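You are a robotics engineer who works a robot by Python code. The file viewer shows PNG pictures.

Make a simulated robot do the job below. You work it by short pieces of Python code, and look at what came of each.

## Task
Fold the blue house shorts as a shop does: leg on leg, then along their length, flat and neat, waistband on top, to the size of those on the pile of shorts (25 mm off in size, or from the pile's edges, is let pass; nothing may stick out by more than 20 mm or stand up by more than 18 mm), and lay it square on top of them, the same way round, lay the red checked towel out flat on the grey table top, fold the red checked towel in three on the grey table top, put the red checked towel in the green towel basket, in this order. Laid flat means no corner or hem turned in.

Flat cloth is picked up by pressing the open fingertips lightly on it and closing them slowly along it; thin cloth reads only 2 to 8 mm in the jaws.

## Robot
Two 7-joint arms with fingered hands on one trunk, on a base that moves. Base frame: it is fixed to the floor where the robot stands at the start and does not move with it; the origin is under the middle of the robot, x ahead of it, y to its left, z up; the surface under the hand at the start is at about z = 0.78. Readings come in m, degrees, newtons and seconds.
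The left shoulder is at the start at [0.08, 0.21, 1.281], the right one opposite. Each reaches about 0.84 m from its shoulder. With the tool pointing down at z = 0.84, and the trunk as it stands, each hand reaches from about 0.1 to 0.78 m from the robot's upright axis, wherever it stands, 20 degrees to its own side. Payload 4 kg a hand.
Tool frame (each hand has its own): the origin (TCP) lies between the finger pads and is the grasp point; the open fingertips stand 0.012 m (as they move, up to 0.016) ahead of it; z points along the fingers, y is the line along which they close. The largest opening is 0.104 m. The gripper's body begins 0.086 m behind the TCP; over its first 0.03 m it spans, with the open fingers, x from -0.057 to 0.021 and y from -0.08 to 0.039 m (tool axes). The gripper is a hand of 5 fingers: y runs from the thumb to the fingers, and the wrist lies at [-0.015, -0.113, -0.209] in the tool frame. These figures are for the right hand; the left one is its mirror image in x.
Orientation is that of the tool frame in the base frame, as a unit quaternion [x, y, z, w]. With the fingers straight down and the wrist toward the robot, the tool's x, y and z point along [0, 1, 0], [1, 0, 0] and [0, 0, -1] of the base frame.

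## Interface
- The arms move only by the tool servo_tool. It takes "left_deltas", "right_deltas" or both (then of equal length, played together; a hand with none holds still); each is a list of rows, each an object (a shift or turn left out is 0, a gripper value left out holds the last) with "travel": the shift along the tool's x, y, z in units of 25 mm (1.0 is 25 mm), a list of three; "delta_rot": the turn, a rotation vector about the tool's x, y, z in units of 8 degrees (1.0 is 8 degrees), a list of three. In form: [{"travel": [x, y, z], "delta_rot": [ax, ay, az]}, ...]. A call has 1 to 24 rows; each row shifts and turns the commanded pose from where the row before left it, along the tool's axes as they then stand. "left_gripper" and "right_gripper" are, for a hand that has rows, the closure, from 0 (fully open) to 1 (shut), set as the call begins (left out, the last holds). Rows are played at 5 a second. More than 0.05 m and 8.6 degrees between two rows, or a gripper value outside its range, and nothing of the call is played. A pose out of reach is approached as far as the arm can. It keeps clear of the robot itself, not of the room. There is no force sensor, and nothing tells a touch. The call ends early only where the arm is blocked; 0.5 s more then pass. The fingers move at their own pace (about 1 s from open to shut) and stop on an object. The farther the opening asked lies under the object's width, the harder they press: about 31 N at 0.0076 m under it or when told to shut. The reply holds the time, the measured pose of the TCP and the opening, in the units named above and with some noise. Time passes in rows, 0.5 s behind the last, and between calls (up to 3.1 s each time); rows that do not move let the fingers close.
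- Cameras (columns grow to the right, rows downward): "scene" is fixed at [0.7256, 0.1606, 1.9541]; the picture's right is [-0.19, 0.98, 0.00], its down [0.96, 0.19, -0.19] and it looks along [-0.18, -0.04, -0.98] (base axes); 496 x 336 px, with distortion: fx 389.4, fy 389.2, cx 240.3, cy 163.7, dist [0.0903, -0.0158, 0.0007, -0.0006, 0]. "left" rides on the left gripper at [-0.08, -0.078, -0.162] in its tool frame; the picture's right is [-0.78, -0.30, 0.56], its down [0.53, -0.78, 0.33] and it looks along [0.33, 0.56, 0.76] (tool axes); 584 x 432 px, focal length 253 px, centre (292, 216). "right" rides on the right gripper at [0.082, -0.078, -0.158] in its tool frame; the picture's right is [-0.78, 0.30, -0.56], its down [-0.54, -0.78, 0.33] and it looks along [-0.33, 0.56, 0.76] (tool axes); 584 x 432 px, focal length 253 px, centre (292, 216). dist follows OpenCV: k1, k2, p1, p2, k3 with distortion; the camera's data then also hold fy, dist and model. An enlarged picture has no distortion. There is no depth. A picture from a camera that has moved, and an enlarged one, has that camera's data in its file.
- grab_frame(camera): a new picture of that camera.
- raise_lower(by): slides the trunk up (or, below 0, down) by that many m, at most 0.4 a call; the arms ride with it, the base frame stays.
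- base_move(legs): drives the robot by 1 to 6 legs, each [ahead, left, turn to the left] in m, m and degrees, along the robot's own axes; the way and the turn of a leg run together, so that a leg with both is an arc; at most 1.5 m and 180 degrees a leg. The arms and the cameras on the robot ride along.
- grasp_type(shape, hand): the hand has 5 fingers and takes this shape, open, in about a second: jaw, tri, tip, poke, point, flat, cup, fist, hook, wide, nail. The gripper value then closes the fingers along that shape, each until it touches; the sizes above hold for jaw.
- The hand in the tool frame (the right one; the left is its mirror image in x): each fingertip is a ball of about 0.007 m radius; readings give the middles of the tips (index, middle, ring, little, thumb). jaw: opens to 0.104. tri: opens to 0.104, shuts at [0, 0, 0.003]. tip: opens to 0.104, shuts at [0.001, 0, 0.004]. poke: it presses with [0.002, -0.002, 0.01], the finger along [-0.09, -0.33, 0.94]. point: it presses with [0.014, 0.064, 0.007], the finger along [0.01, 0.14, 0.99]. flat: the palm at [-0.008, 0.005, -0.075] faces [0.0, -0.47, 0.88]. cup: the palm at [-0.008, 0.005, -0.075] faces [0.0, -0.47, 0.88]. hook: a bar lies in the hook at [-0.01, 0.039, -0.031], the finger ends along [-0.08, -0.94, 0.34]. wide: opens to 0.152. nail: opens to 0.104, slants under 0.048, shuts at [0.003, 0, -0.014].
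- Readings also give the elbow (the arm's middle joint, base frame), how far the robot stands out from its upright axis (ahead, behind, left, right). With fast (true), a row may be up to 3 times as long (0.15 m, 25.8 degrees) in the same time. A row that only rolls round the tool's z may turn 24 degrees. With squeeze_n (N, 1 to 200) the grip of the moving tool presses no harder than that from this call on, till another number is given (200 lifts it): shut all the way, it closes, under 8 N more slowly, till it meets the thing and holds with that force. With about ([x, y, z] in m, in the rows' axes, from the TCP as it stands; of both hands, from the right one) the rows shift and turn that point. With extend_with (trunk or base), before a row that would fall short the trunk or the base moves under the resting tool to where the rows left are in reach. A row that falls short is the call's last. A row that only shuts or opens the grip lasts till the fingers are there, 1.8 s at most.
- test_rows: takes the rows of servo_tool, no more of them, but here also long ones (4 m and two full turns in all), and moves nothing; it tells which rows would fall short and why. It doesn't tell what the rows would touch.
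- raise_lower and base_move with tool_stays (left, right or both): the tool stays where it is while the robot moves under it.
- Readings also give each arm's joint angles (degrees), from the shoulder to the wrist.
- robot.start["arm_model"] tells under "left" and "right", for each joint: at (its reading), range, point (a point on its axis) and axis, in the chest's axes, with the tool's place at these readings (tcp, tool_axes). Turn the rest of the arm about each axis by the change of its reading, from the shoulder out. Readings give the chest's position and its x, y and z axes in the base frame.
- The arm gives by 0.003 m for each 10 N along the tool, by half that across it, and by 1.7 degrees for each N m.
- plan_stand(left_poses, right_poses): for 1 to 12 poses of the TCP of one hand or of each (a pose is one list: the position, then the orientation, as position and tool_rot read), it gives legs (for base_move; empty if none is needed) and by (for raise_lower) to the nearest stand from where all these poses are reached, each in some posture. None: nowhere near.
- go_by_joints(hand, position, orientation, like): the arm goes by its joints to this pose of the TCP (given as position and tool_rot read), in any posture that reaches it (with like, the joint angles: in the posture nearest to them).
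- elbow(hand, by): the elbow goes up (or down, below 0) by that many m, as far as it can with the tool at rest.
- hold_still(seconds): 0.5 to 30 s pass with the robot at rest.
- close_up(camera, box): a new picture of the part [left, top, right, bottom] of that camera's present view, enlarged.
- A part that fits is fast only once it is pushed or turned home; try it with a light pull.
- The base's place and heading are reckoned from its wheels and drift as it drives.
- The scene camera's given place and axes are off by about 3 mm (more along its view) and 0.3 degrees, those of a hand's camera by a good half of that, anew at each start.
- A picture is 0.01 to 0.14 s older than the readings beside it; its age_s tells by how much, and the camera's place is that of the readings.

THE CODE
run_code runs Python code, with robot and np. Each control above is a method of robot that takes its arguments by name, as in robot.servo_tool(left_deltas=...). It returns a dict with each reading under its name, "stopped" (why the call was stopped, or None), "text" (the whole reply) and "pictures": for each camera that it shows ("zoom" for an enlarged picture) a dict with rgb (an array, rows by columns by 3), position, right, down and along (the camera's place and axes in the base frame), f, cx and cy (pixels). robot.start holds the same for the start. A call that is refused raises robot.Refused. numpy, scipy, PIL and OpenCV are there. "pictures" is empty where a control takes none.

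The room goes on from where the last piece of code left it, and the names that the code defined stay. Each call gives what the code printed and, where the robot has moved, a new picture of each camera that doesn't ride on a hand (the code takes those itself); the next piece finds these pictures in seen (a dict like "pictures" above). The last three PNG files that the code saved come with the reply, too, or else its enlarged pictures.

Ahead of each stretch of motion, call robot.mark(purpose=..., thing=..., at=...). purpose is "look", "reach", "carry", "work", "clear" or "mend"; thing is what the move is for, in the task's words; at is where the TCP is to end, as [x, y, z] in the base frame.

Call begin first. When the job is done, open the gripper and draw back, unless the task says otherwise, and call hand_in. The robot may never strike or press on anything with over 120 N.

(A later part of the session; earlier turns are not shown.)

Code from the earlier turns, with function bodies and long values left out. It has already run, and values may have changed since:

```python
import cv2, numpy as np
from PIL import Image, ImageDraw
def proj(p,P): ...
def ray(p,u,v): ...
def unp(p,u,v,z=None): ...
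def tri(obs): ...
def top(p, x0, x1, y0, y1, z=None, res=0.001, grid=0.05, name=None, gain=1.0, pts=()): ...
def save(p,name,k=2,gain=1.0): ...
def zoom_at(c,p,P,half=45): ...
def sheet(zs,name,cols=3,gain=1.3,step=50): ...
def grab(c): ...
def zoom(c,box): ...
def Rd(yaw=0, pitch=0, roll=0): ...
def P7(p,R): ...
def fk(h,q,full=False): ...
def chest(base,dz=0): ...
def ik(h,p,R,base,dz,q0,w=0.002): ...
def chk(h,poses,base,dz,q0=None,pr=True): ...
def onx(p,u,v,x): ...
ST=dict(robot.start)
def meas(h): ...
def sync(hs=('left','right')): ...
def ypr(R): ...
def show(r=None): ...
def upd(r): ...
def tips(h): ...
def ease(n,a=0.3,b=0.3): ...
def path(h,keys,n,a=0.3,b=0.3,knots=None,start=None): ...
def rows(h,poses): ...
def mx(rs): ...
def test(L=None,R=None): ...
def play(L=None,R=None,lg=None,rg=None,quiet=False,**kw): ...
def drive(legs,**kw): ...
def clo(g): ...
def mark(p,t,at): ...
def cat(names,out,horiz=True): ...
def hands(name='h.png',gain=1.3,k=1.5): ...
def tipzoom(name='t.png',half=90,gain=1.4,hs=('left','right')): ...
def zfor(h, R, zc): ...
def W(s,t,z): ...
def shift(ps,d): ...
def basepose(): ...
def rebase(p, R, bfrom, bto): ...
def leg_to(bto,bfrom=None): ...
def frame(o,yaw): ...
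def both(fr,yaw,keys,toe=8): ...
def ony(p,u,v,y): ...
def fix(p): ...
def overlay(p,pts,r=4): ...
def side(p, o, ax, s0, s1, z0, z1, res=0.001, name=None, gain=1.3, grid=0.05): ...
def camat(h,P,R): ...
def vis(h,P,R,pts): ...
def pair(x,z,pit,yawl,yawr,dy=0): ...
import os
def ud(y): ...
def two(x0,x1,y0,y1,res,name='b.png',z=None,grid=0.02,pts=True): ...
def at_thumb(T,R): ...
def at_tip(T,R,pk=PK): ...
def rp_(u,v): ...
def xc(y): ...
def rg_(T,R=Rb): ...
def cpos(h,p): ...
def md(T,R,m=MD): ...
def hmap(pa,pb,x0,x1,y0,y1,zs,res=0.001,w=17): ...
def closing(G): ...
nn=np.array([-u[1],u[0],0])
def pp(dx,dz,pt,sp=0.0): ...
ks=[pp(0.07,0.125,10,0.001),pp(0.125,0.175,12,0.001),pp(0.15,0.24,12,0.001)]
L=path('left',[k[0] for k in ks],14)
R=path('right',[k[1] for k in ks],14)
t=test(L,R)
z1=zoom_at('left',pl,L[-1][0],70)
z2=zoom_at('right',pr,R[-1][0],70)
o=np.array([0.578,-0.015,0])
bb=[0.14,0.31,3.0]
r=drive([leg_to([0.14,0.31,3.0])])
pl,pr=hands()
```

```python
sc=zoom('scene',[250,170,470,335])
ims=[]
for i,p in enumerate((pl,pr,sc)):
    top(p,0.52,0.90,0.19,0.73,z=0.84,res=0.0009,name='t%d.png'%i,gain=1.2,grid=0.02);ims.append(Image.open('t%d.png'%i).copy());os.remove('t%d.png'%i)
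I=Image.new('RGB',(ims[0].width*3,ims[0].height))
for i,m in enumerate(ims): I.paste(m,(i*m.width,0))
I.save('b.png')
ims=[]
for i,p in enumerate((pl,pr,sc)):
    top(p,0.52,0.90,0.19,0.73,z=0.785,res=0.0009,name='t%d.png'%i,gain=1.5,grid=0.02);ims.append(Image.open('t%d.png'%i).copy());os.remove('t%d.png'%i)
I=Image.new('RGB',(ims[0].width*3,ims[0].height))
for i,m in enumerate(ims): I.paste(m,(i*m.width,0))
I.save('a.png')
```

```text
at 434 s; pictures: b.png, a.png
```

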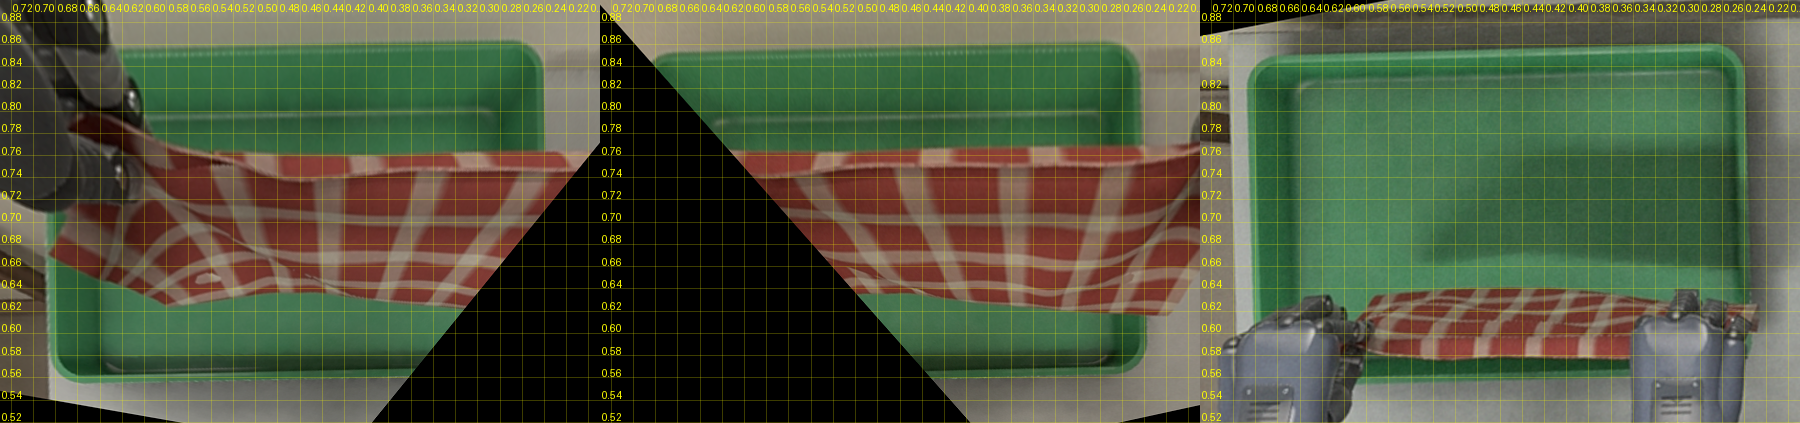

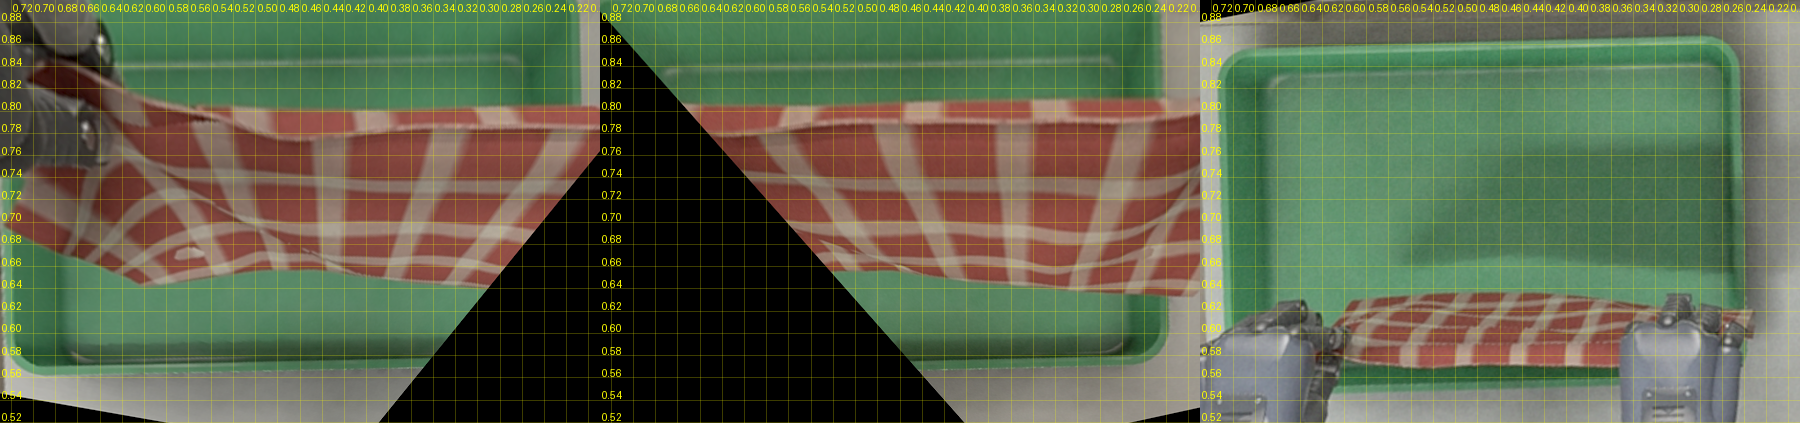

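```python
hb=1.5;ub=ud(hb);nb=np.array([-ub[1],ub[0],0]);HS=0.121
def bp(x,z,pt,y=None,hs=HS):
    c_=np.array([x,0.464+(x-0.71)*np.tan(np.radians(hb)) if y is None else y,z])
    return (c_+nb*hs,Rd(hb,pt)),(c_-nb*hs,Rd(hb,pt))
ks=[bp(0.72,1.03,14,y=0.45),bp(0.79,0.995,16),bp(0.806,0.958,16)]
L=path('left',[k[0] for k in ks],15,a=0.3,b=0.5);R=path('right',[k[1] for k in ks],15,a=0.3,b=0.5)
ks2=[bp(0.785,0.937,16),bp(0.752,0.908,15),bp(0.712,0.863,13),bp(0.683,0.825,11)]
L2=path('left',[k[0] for k in ks2],14,start=L[-1]);R2=path('right',[k[1] for k in ks2],14,start=R[-1])
t=test(L,R);assert 'every row is in reach' in t
mark('carry','red checked towel',bp(0.668,0.80,10)[1][0])
play(L,R,quiet=True)
t=test(L2,R2);assert 'every row is in reach' in t
play(L2,R2)
for h in ('left','right'):
    T=tips(h);print(np.round(np.linalg.norm(T[:3]-T[4],axis=1),4))
pl,pr=hands()
zc=zoom('scene',[250,170,470,335]);top(zc,0.53,0.89,0.20,0.73,z=0.79,res=0.0007,name='c.png',gain=1.2,grid=0.02)
```

```text
L max (np.float64(0.027), np.float64(0.6))
R max (np.float64(0.027), np.float64(0.6))
every row is in reach
left fingertips at the last pose, as now bent (base frame): [[0.806, 0.579, 0.956], [0.805, 0.597, 0.955], [0.801, 0.613, 0.958], [0.799, 0.629, 0.97], [0.794, 0.586, 0.952]]
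right fingertips at the last pose, as now bent (base frame): [[0.811, 0.35, 0.955], [0.813, 0.335, 0.955], [0.809, 0.318, 0.959], [0.808, 0.303, 0.972], [0.798, 0.344, 0.951]]
L max (np.float64(0.018), np.float64(0.7))
R max (np.float64(0.018), np.float64(0.7))
every row is in reach
left fingertips at the last pose, as now bent (base frame): [[0.683, 0.576, 0.822], [0.682, 0.594, 0.822], [0.678, 0.61, 0.826], [0.677, 0.626, 0.838], [0.67, 0.583, 0.82]]
right fingertips at the last pose, as now bent (base frame): [[0.688, 0.347, 0.822], [0.69, 0.332, 0.821], [0.686, 0.315, 0.826], [0.686, 0.3, 0.839], [0.674, 0.34, 0.819]]
l [0.6789 0.5831 0.8261] [ 1.4 11.1 -0.1] open 0.0 dcmd [-0.9 -1.2  1.1] q [ -3  10  14  92   9 -54 -14]
r [0.6852 0.3416 0.8265] [ 1.3 11.  -0.2] open 0.0 dcmd [-1.  -0.7  1.5] q [-47  19  20  82 -32 -58  34]
t 440.6 base [0.1394, 0.3166, 2.4] chest z 1.2298
[0.0149 0.0159 0.0285]
[0.0137 0.0167 0.0284]
at 441 s; pictures: scene, h.png, c.png
```

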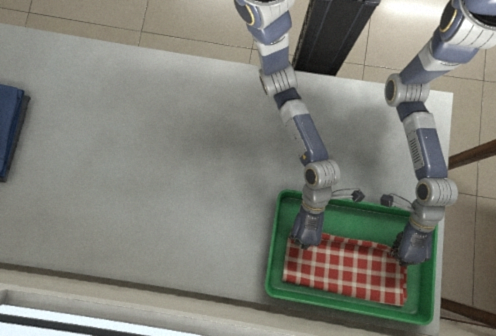

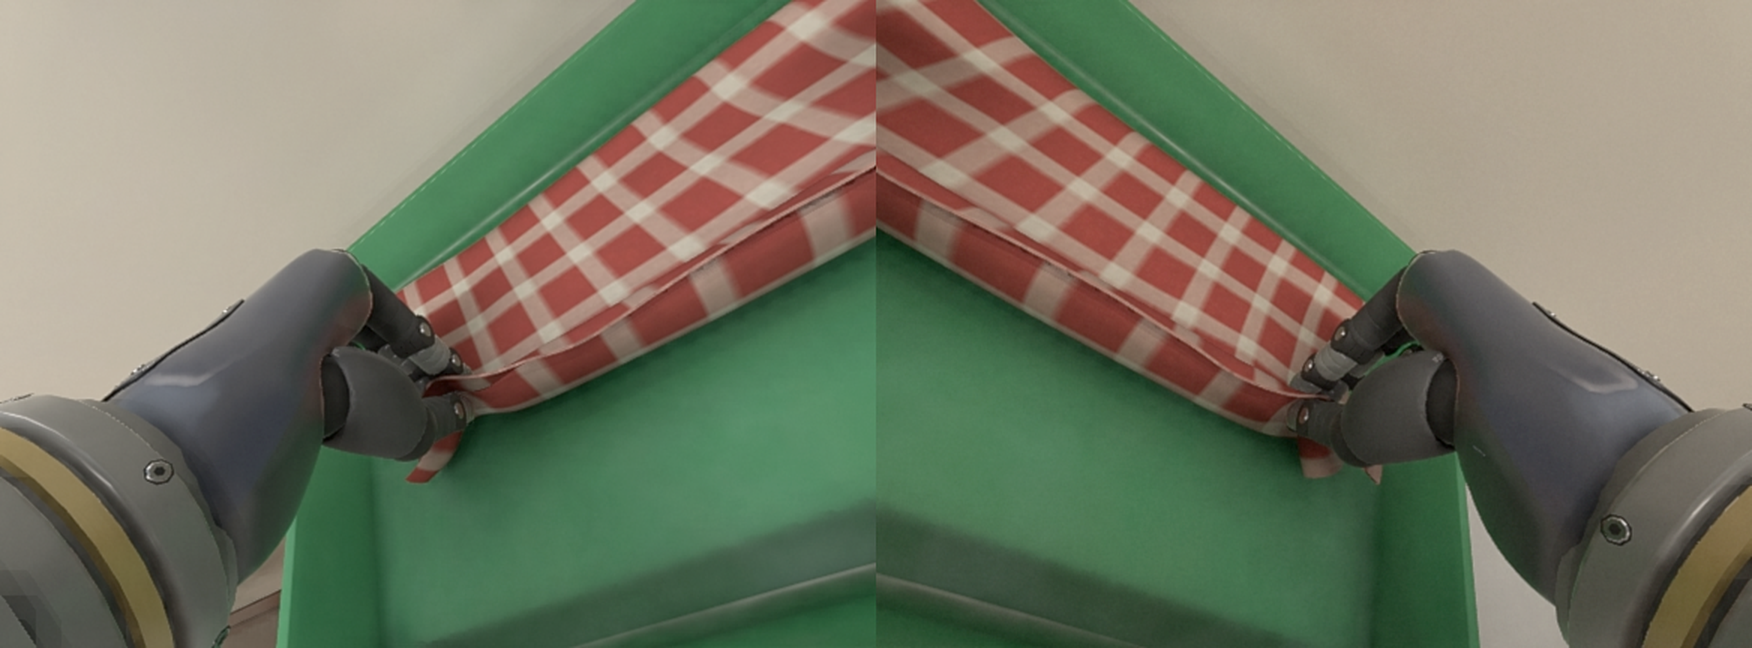

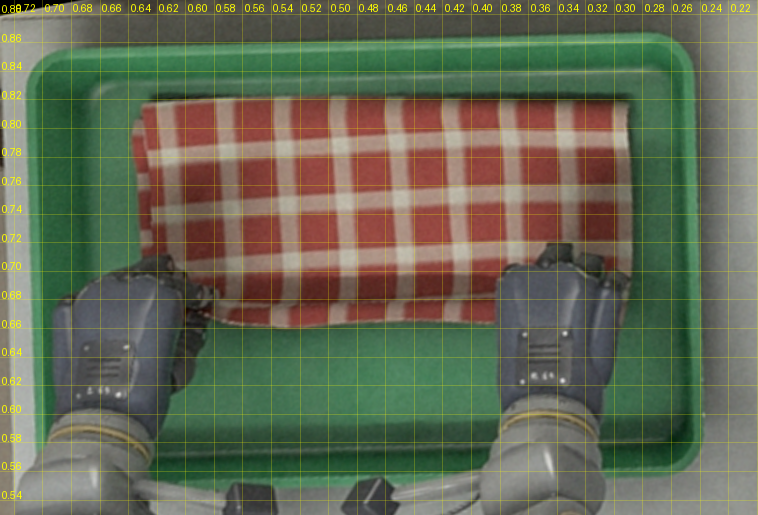

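```python
za=zoom('left',[250,0,584,300]);zb_=zoom('right',[0,0,334,300])
H_,Q_=hmap(za,zb_,0.65,0.83,0.34,0.60,np.arange(0.775,0.84,0.001),w=18)
print('    ',np.round(np.arange(0.59,0.34,-0.02)*100).astype(int))
for i in range(10,180,10):
    print('%.2f'%(0.83-i*0.001),' '.join('%3d'%round((H_[i,j]-0.781)*1000) if Q_[i,j]>0.85 else '  .' for j in range(10,260,20)))
```

```text
[59 57 55 53 51 49 47 45 43 41 39 37 35]
0.82  13  12  12  13  14  14  16  18  17  20  20  22  17
0.81  13  13  13  13  15  15  18  18  19  20  22  23  14
0.80  14  13  13  13  15  15  17  17  18  18  20  22  25
0.79  14  12  12  12  13  13  13  12  11  11  13  14   8
0.78  10  11  11  11  10  11  11  11  11  11  12  13  16
0.77  11  11  11  11  11  11  11  11  11  11  12  12   6
0.76  20  10  11  11  11  11  11  11  11  11  12  12  12
0.75   .  10  11  11  10  11  11  11  11  12  13  13   8
0.74   .  10  10  11  10  10  11  11  12  13  14  14   .
0.73   .   .  11  11  10  10  11  11  12  13  14  15   .
0.72   .   .   .  11  11  11  11  11  12  13  14   .   .
0.71   .   .   .  11  15  12  15  12  16  14  18   .   .
0.70   .   .   .   .   .   .   .   .   .   .   .   .   .
0.69   .   .   .   .   .   .   .   .   .   .   .   .   .
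0.68   .   .   .   .   .   .   .   .   .   .   .   .   .
0.67   .   .   .   .   .   .   .   .  -6   .   .   .   .
0.66   .   .   .   .   .  -6  -6  -6  -5   .   .   .   .
at 441 s; pictures: 964_zoom.png, 965_zoom.png
```

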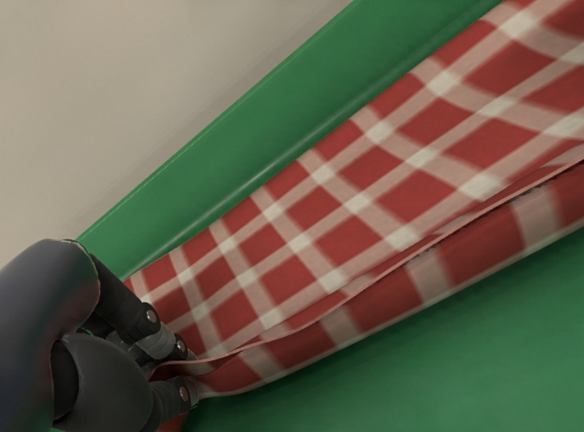

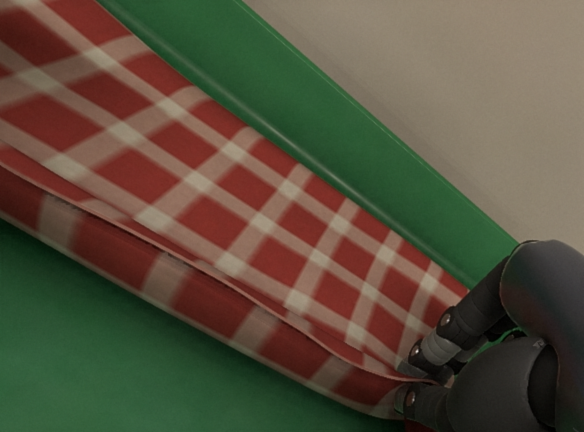

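```python
k=bp(0.666,0.8035,12)
L=path('left',[bp(0.671,0.815,12)[0],k[0]],6);R=path('right',[bp(0.671,0.815,12)[1],k[1]],6)
t=test(L,R);assert 'every row is in reach' in t
play(L,R,quiet=True)
print(np.round(tips('left'),4).tolist());print(np.round(tips('right'),4).tolist())
def fp(xf,zf,pt,yf):
    off=Rd(0,pt).apply([0,yf,0.004]);return bp(xf-off[0],zf-off[2],pt)
ks=[fp(0.672,0.800,8,0.012),fp(0.670,0.800,4,0.019),fp(0.668,0.800,0,0.022),fp(0.665,0.7995,-4,0.022),fp(0.661,0.799,-7,0.022),fp(0.657,0.7985,-8,0.022),fp(0.655,0.798,-8,0.022),fp(0.655,0.798,-8,0.022)]
L=[k[0] for k in ks];R=[k[1] for k in ks]
t=test(L,R);assert 'every row is in reach' in t
mark('clear','red checked towel',R[-1][0])
play(L,R,lg=clo(0.03),rg=clo(0.03))
print(np.round(tips('left'),4).tolist());print(np.round(tips('right'),4).tolist())
pl,pr=hands()
zc=zoom('scene',[250,170,470,335]);top(zc,0.53,0.89,0.20,0.73,z=0.79,res=0.0007,name='c.png',gain=1.2,grid=0.02)
```

```text
L max (np.float64(0.007), np.float64(0.4))
R max (np.float64(0.007), np.float64(0.4))
every row is in reach
left fingertips at the last pose, as now bent (base frame): [[0.666, 0.576, 0.801], [0.665, 0.594, 0.801], [0.66, 0.61, 0.804], [0.66, 0.626, 0.816], [0.653, 0.582, 0.798]]
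right fingertips at the last pose, as now bent (base frame): [[0.671, 0.346, 0.801], [0.673, 0.331, 0.8], [0.669, 0.314, 0.804], [0.669, 0.299, 0.817], [0.658, 0.34, 0.798]]
[[0.6655, 0.5756, 0.8017], [0.6641, 0.5934, 0.8021], [0.66, 0.6099, 0.8044], [0.6596, 0.6257, 0.8174], [0.6525, 0.5828, 0.7995]]
[[0.6702, 0.3467, 0.8016], [0.6724, 0.3313, 0.8008], [0.6685, 0.3144, 0.8051], [0.6684, 0.2996, 0.8179], [0.6573, 0.3412, 0.7992]]
L max (np.float64(0.009), np.float64(4.0))
R max (np.float64(0.009), np.float64(4.0))
every row is in reach
left fingertips at the last pose, as now bent (base frame): [[0.632, 0.575, 0.802], [0.631, 0.593, 0.802], [0.628, 0.609, 0.806], [0.631, 0.625, 0.818], [0.619, 0.582, 0.803]]
right fingertips at the last pose, as now bent (base frame): [[0.637, 0.345, 0.802], [0.639, 0.33, 0.8], [0.637, 0.313, 0.806], [0.641, 0.298, 0.818], [0.625, 0.34, 0.803]]
l [0.6291 0.5818 0.8062] [ 1.6 -8.1  0.1] open 0.0305 dcmd [-1.5 -1.2  1.2] q [ -3  14  13  91   2 -76 -12]
r [0.6357 0.34   0.8063] [ 1.6 -7.9  0.2] open 0.031 dcmd [-1.2 -1.   1.3] q [-46  23  21  81 -21 -76  26]
t 444.1 base [0.1394, 0.3166, 2.4] chest z 1.2298
[[0.6508, 0.5768, 0.7992], [0.6497, 0.5931, 0.7989], [0.6498, 0.6109, 0.8025], [0.6526, 0.6245, 0.8145], [0.6061, 0.5809, 0.8062]]
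[[0.6567, 0.3463, 0.7999], [0.6576, 0.3289, 0.7997], [0.6595, 0.3125, 0.8035], [0.6619, 0.2982, 0.815], [0.6133, 0.3397, 0.8065]]
at 444 s; pictures: scene, h.png, c.png
```

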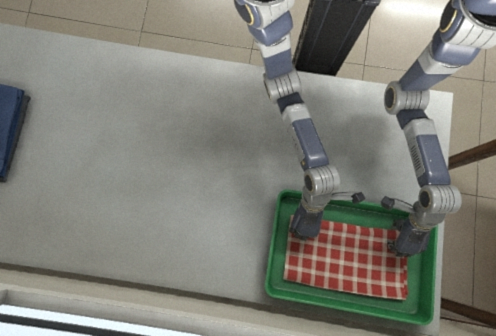

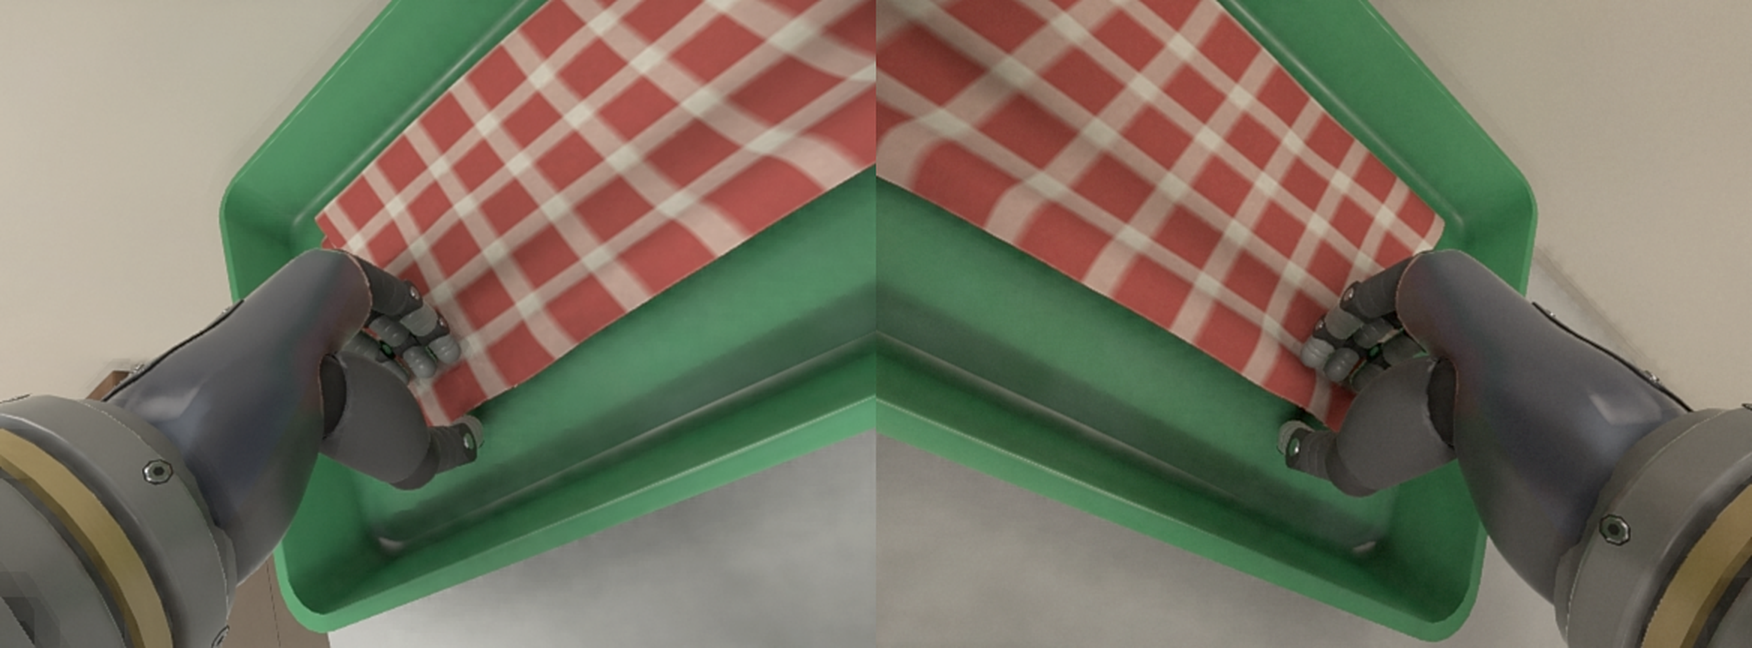

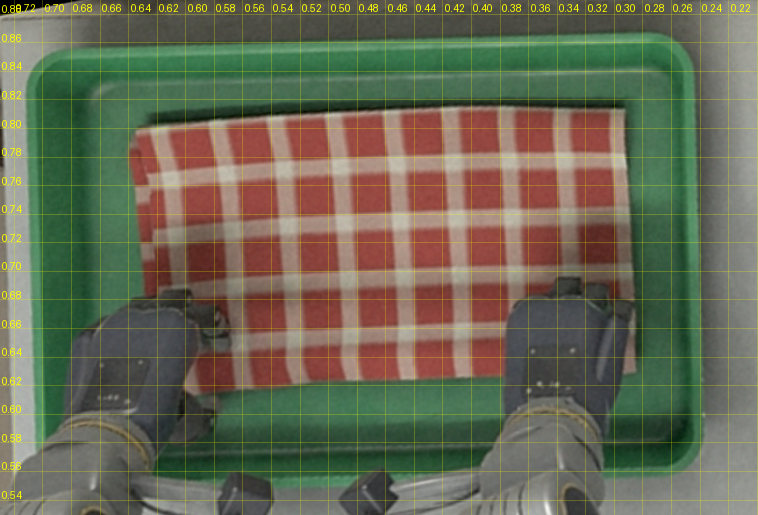

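```python
ks=[bp(0.632,0.83,-7),bp(0.628,0.885,-2)]
L=path('left',[k[0] for k in ks],6,a=0.5,b=0.15);R=path('right',[k[1] for k in ks],6,a=0.5,b=0.15)
ks=[bp(0.60,0.935,5,hs=0.13),bp(0.50,0.97,12,y=0.42,hs=0.16)]
L2=path('left',[k[0] for k in ks],9,a=0.15,b=0.5,start=L[-1]);R2=path('right',[k[1] for k in ks],9,a=0.15,b=0.5,start=R[-1])
t=test(L+L2,R+R2);assert 'every row is in reach' in t
mark('clear','red checked towel',R2[-1][0])
play(L,R,quiet=True)
play(L2,R2,lg=0,rg=0)
pl,pr=hands()
zc=zoom('scene',[250,170,470,335]);top(zc,0.53,0.89,0.20,0.73,z=0.79,res=0.0007,name='c.png',gain=1.2,grid=0.02)
s=grab('scene');save(s,'s.png')
```

```text
L max (np.float64(0.028), np.float64(3.1))
R max (np.float64(0.031), np.float64(3.5))
every row is in reach
left fingertips at the last pose, as now bent (base frame): [[0.518, 0.574, 0.972], [0.517, 0.591, 0.972], [0.516, 0.607, 0.976], [0.515, 0.621, 0.988], [0.473, 0.578, 0.963]]
right fingertips at the last pose, as now bent (base frame): [[0.525, 0.266, 0.972], [0.526, 0.249, 0.971], [0.526, 0.232, 0.976], [0.525, 0.217, 0.988], [0.481, 0.258, 0.963]]
l [0.495  0.5793 0.971 ] [ 1.4 11.6  0.3] open 0.0963 dcmd [-0.8 -0.6  1. ] q [  3 -10  18 142  18 -85 -14]
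r [0.5029 0.2588 0.971 ] [ 1.5 11.6  0.3] open 0.0985 dcmd [-1.3 -1.3  1. ] q [-58  -2  13 136 -32 -95  32]
t 448.8 base [0.1394, 0.3166, 2.4] chest z 1.2299
at 450 s; pictures: scene, h.png, c.png, s.png
```

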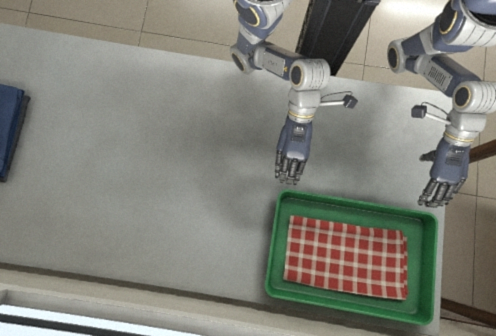

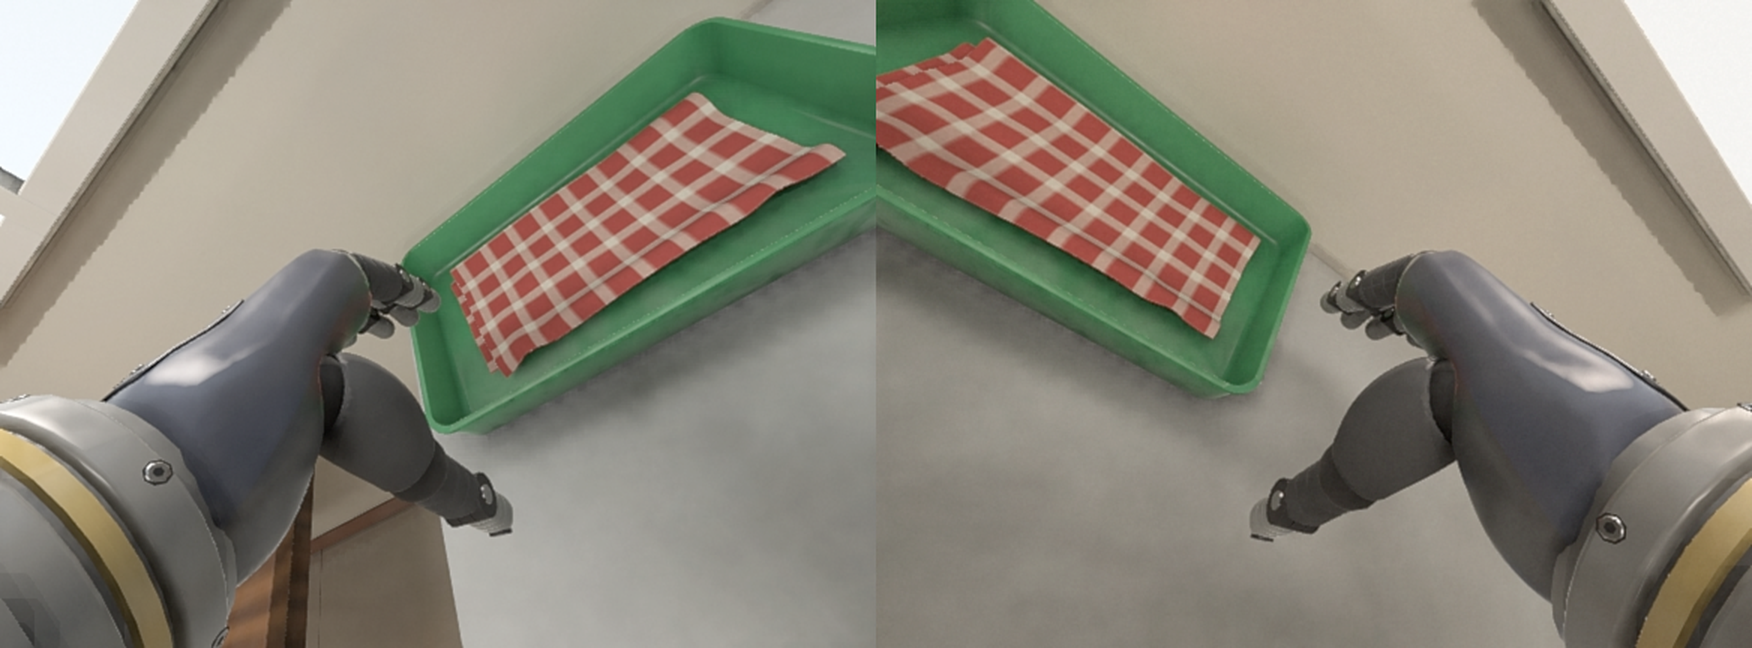

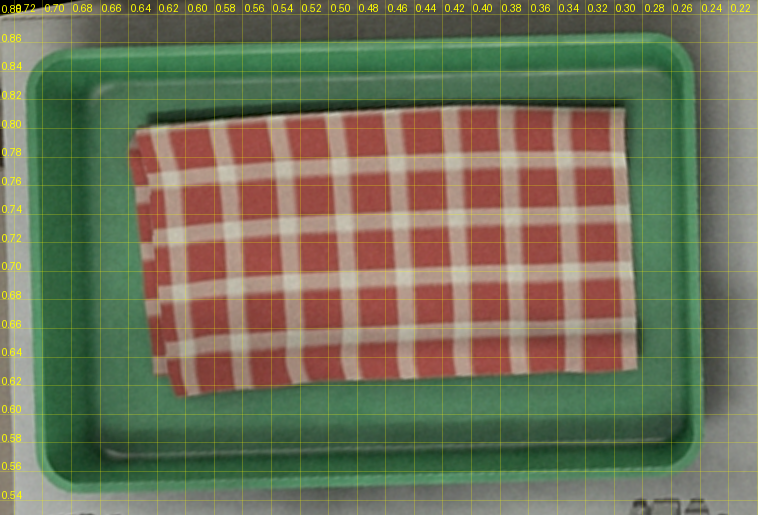

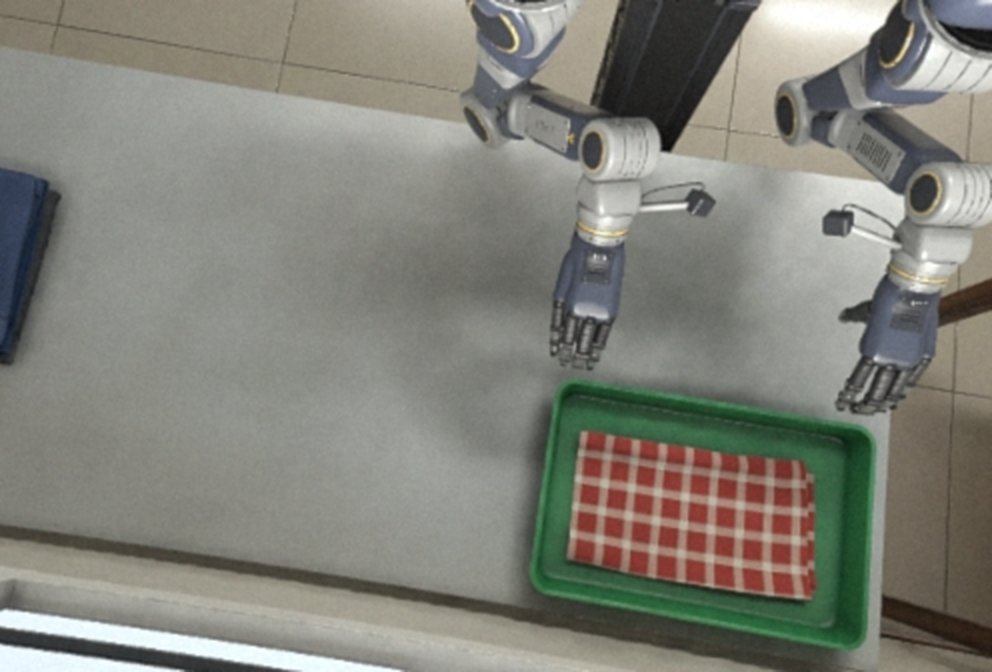

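```python
za=zoom('left',[280,40,584,265]);zb_=zoom('right',[0,10,304,235])
H_,Q_=hmap(za,zb_,0.61,0.83,0.29,0.63,np.arange(0.78,0.84,0.001),w=20)
for i in range(15,220,15):
    print('%.3f'%(0.83-i*0.001),' '.join('%3d'%round((H_[i,j]-0.7875)*1000) if Q_[i,j]>0.85 else '  .' for j in range(10,340,20)))
z=zoom('scene',[0,60,190,200]);save(z,'k.png',k=1.5,gain=1.3)
```

```text
0.815  37   .   .  38  36  36  36   .   .   .  11  11  13  14   .  17  39
0.800   .   .  17  15  15  14  14  13  13  11  10  11  13  16  18  20  21
0.785  17  15  14  13  11  10  10   9   9   9   8   8  11  12  17  17  20
0.770   9  10   9   5   6   5   6   5   5   5   6   5   7   8   9   9  12
0.755   7   6   5   5   6   5   5   5   5   5   6   6   7   7   8   8   7
0.740   6   6   5   5   6   6   5   5   5   5   6   6   7   7   7   7   7
0.725   7   5   4   4   6   6   5   5   5   5   5   5   6   7   6   7   6
0.710   7   5   5   5   6   6   6   6   5   5   5   5   6   6   6   6   7
0.695   5   5   6   5   6   6   6   6   5   5   5   5   6   6   6   6   7
0.680   .   6   7   6   5   5   5   5   5   5   6   6   6   7   6   7   7
0.665   .   .   7   6   5   6   6   6   7   7   8   9   9   .   8  11   8
0.650   .   .   7   8   8   9  11  11  13  14   .  16   .  17   .  18   .
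0.635   .   .   .  10  11  12  14  14  16  17  18  18  18  18  21  21  18
0.620   .   .   .  12  10  10  -7  12  -7  -7  -4  -7  -6  -7  -4   3  15
at 454 s; pictures: k.png
```

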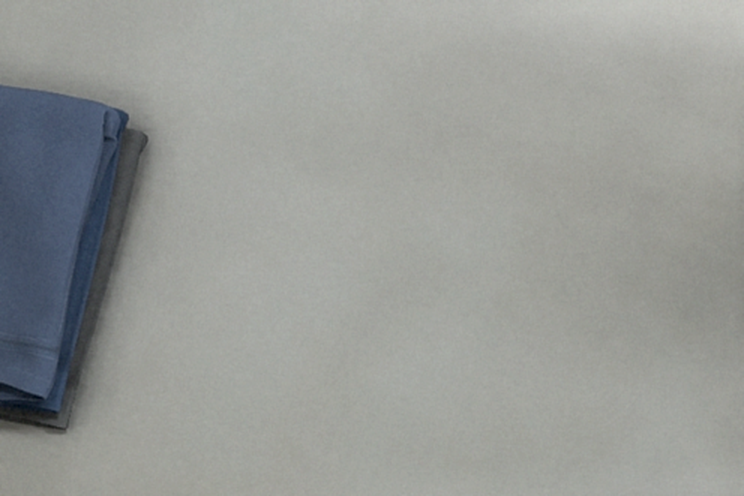

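Request:
hand_in()

```text
Handed in.
```

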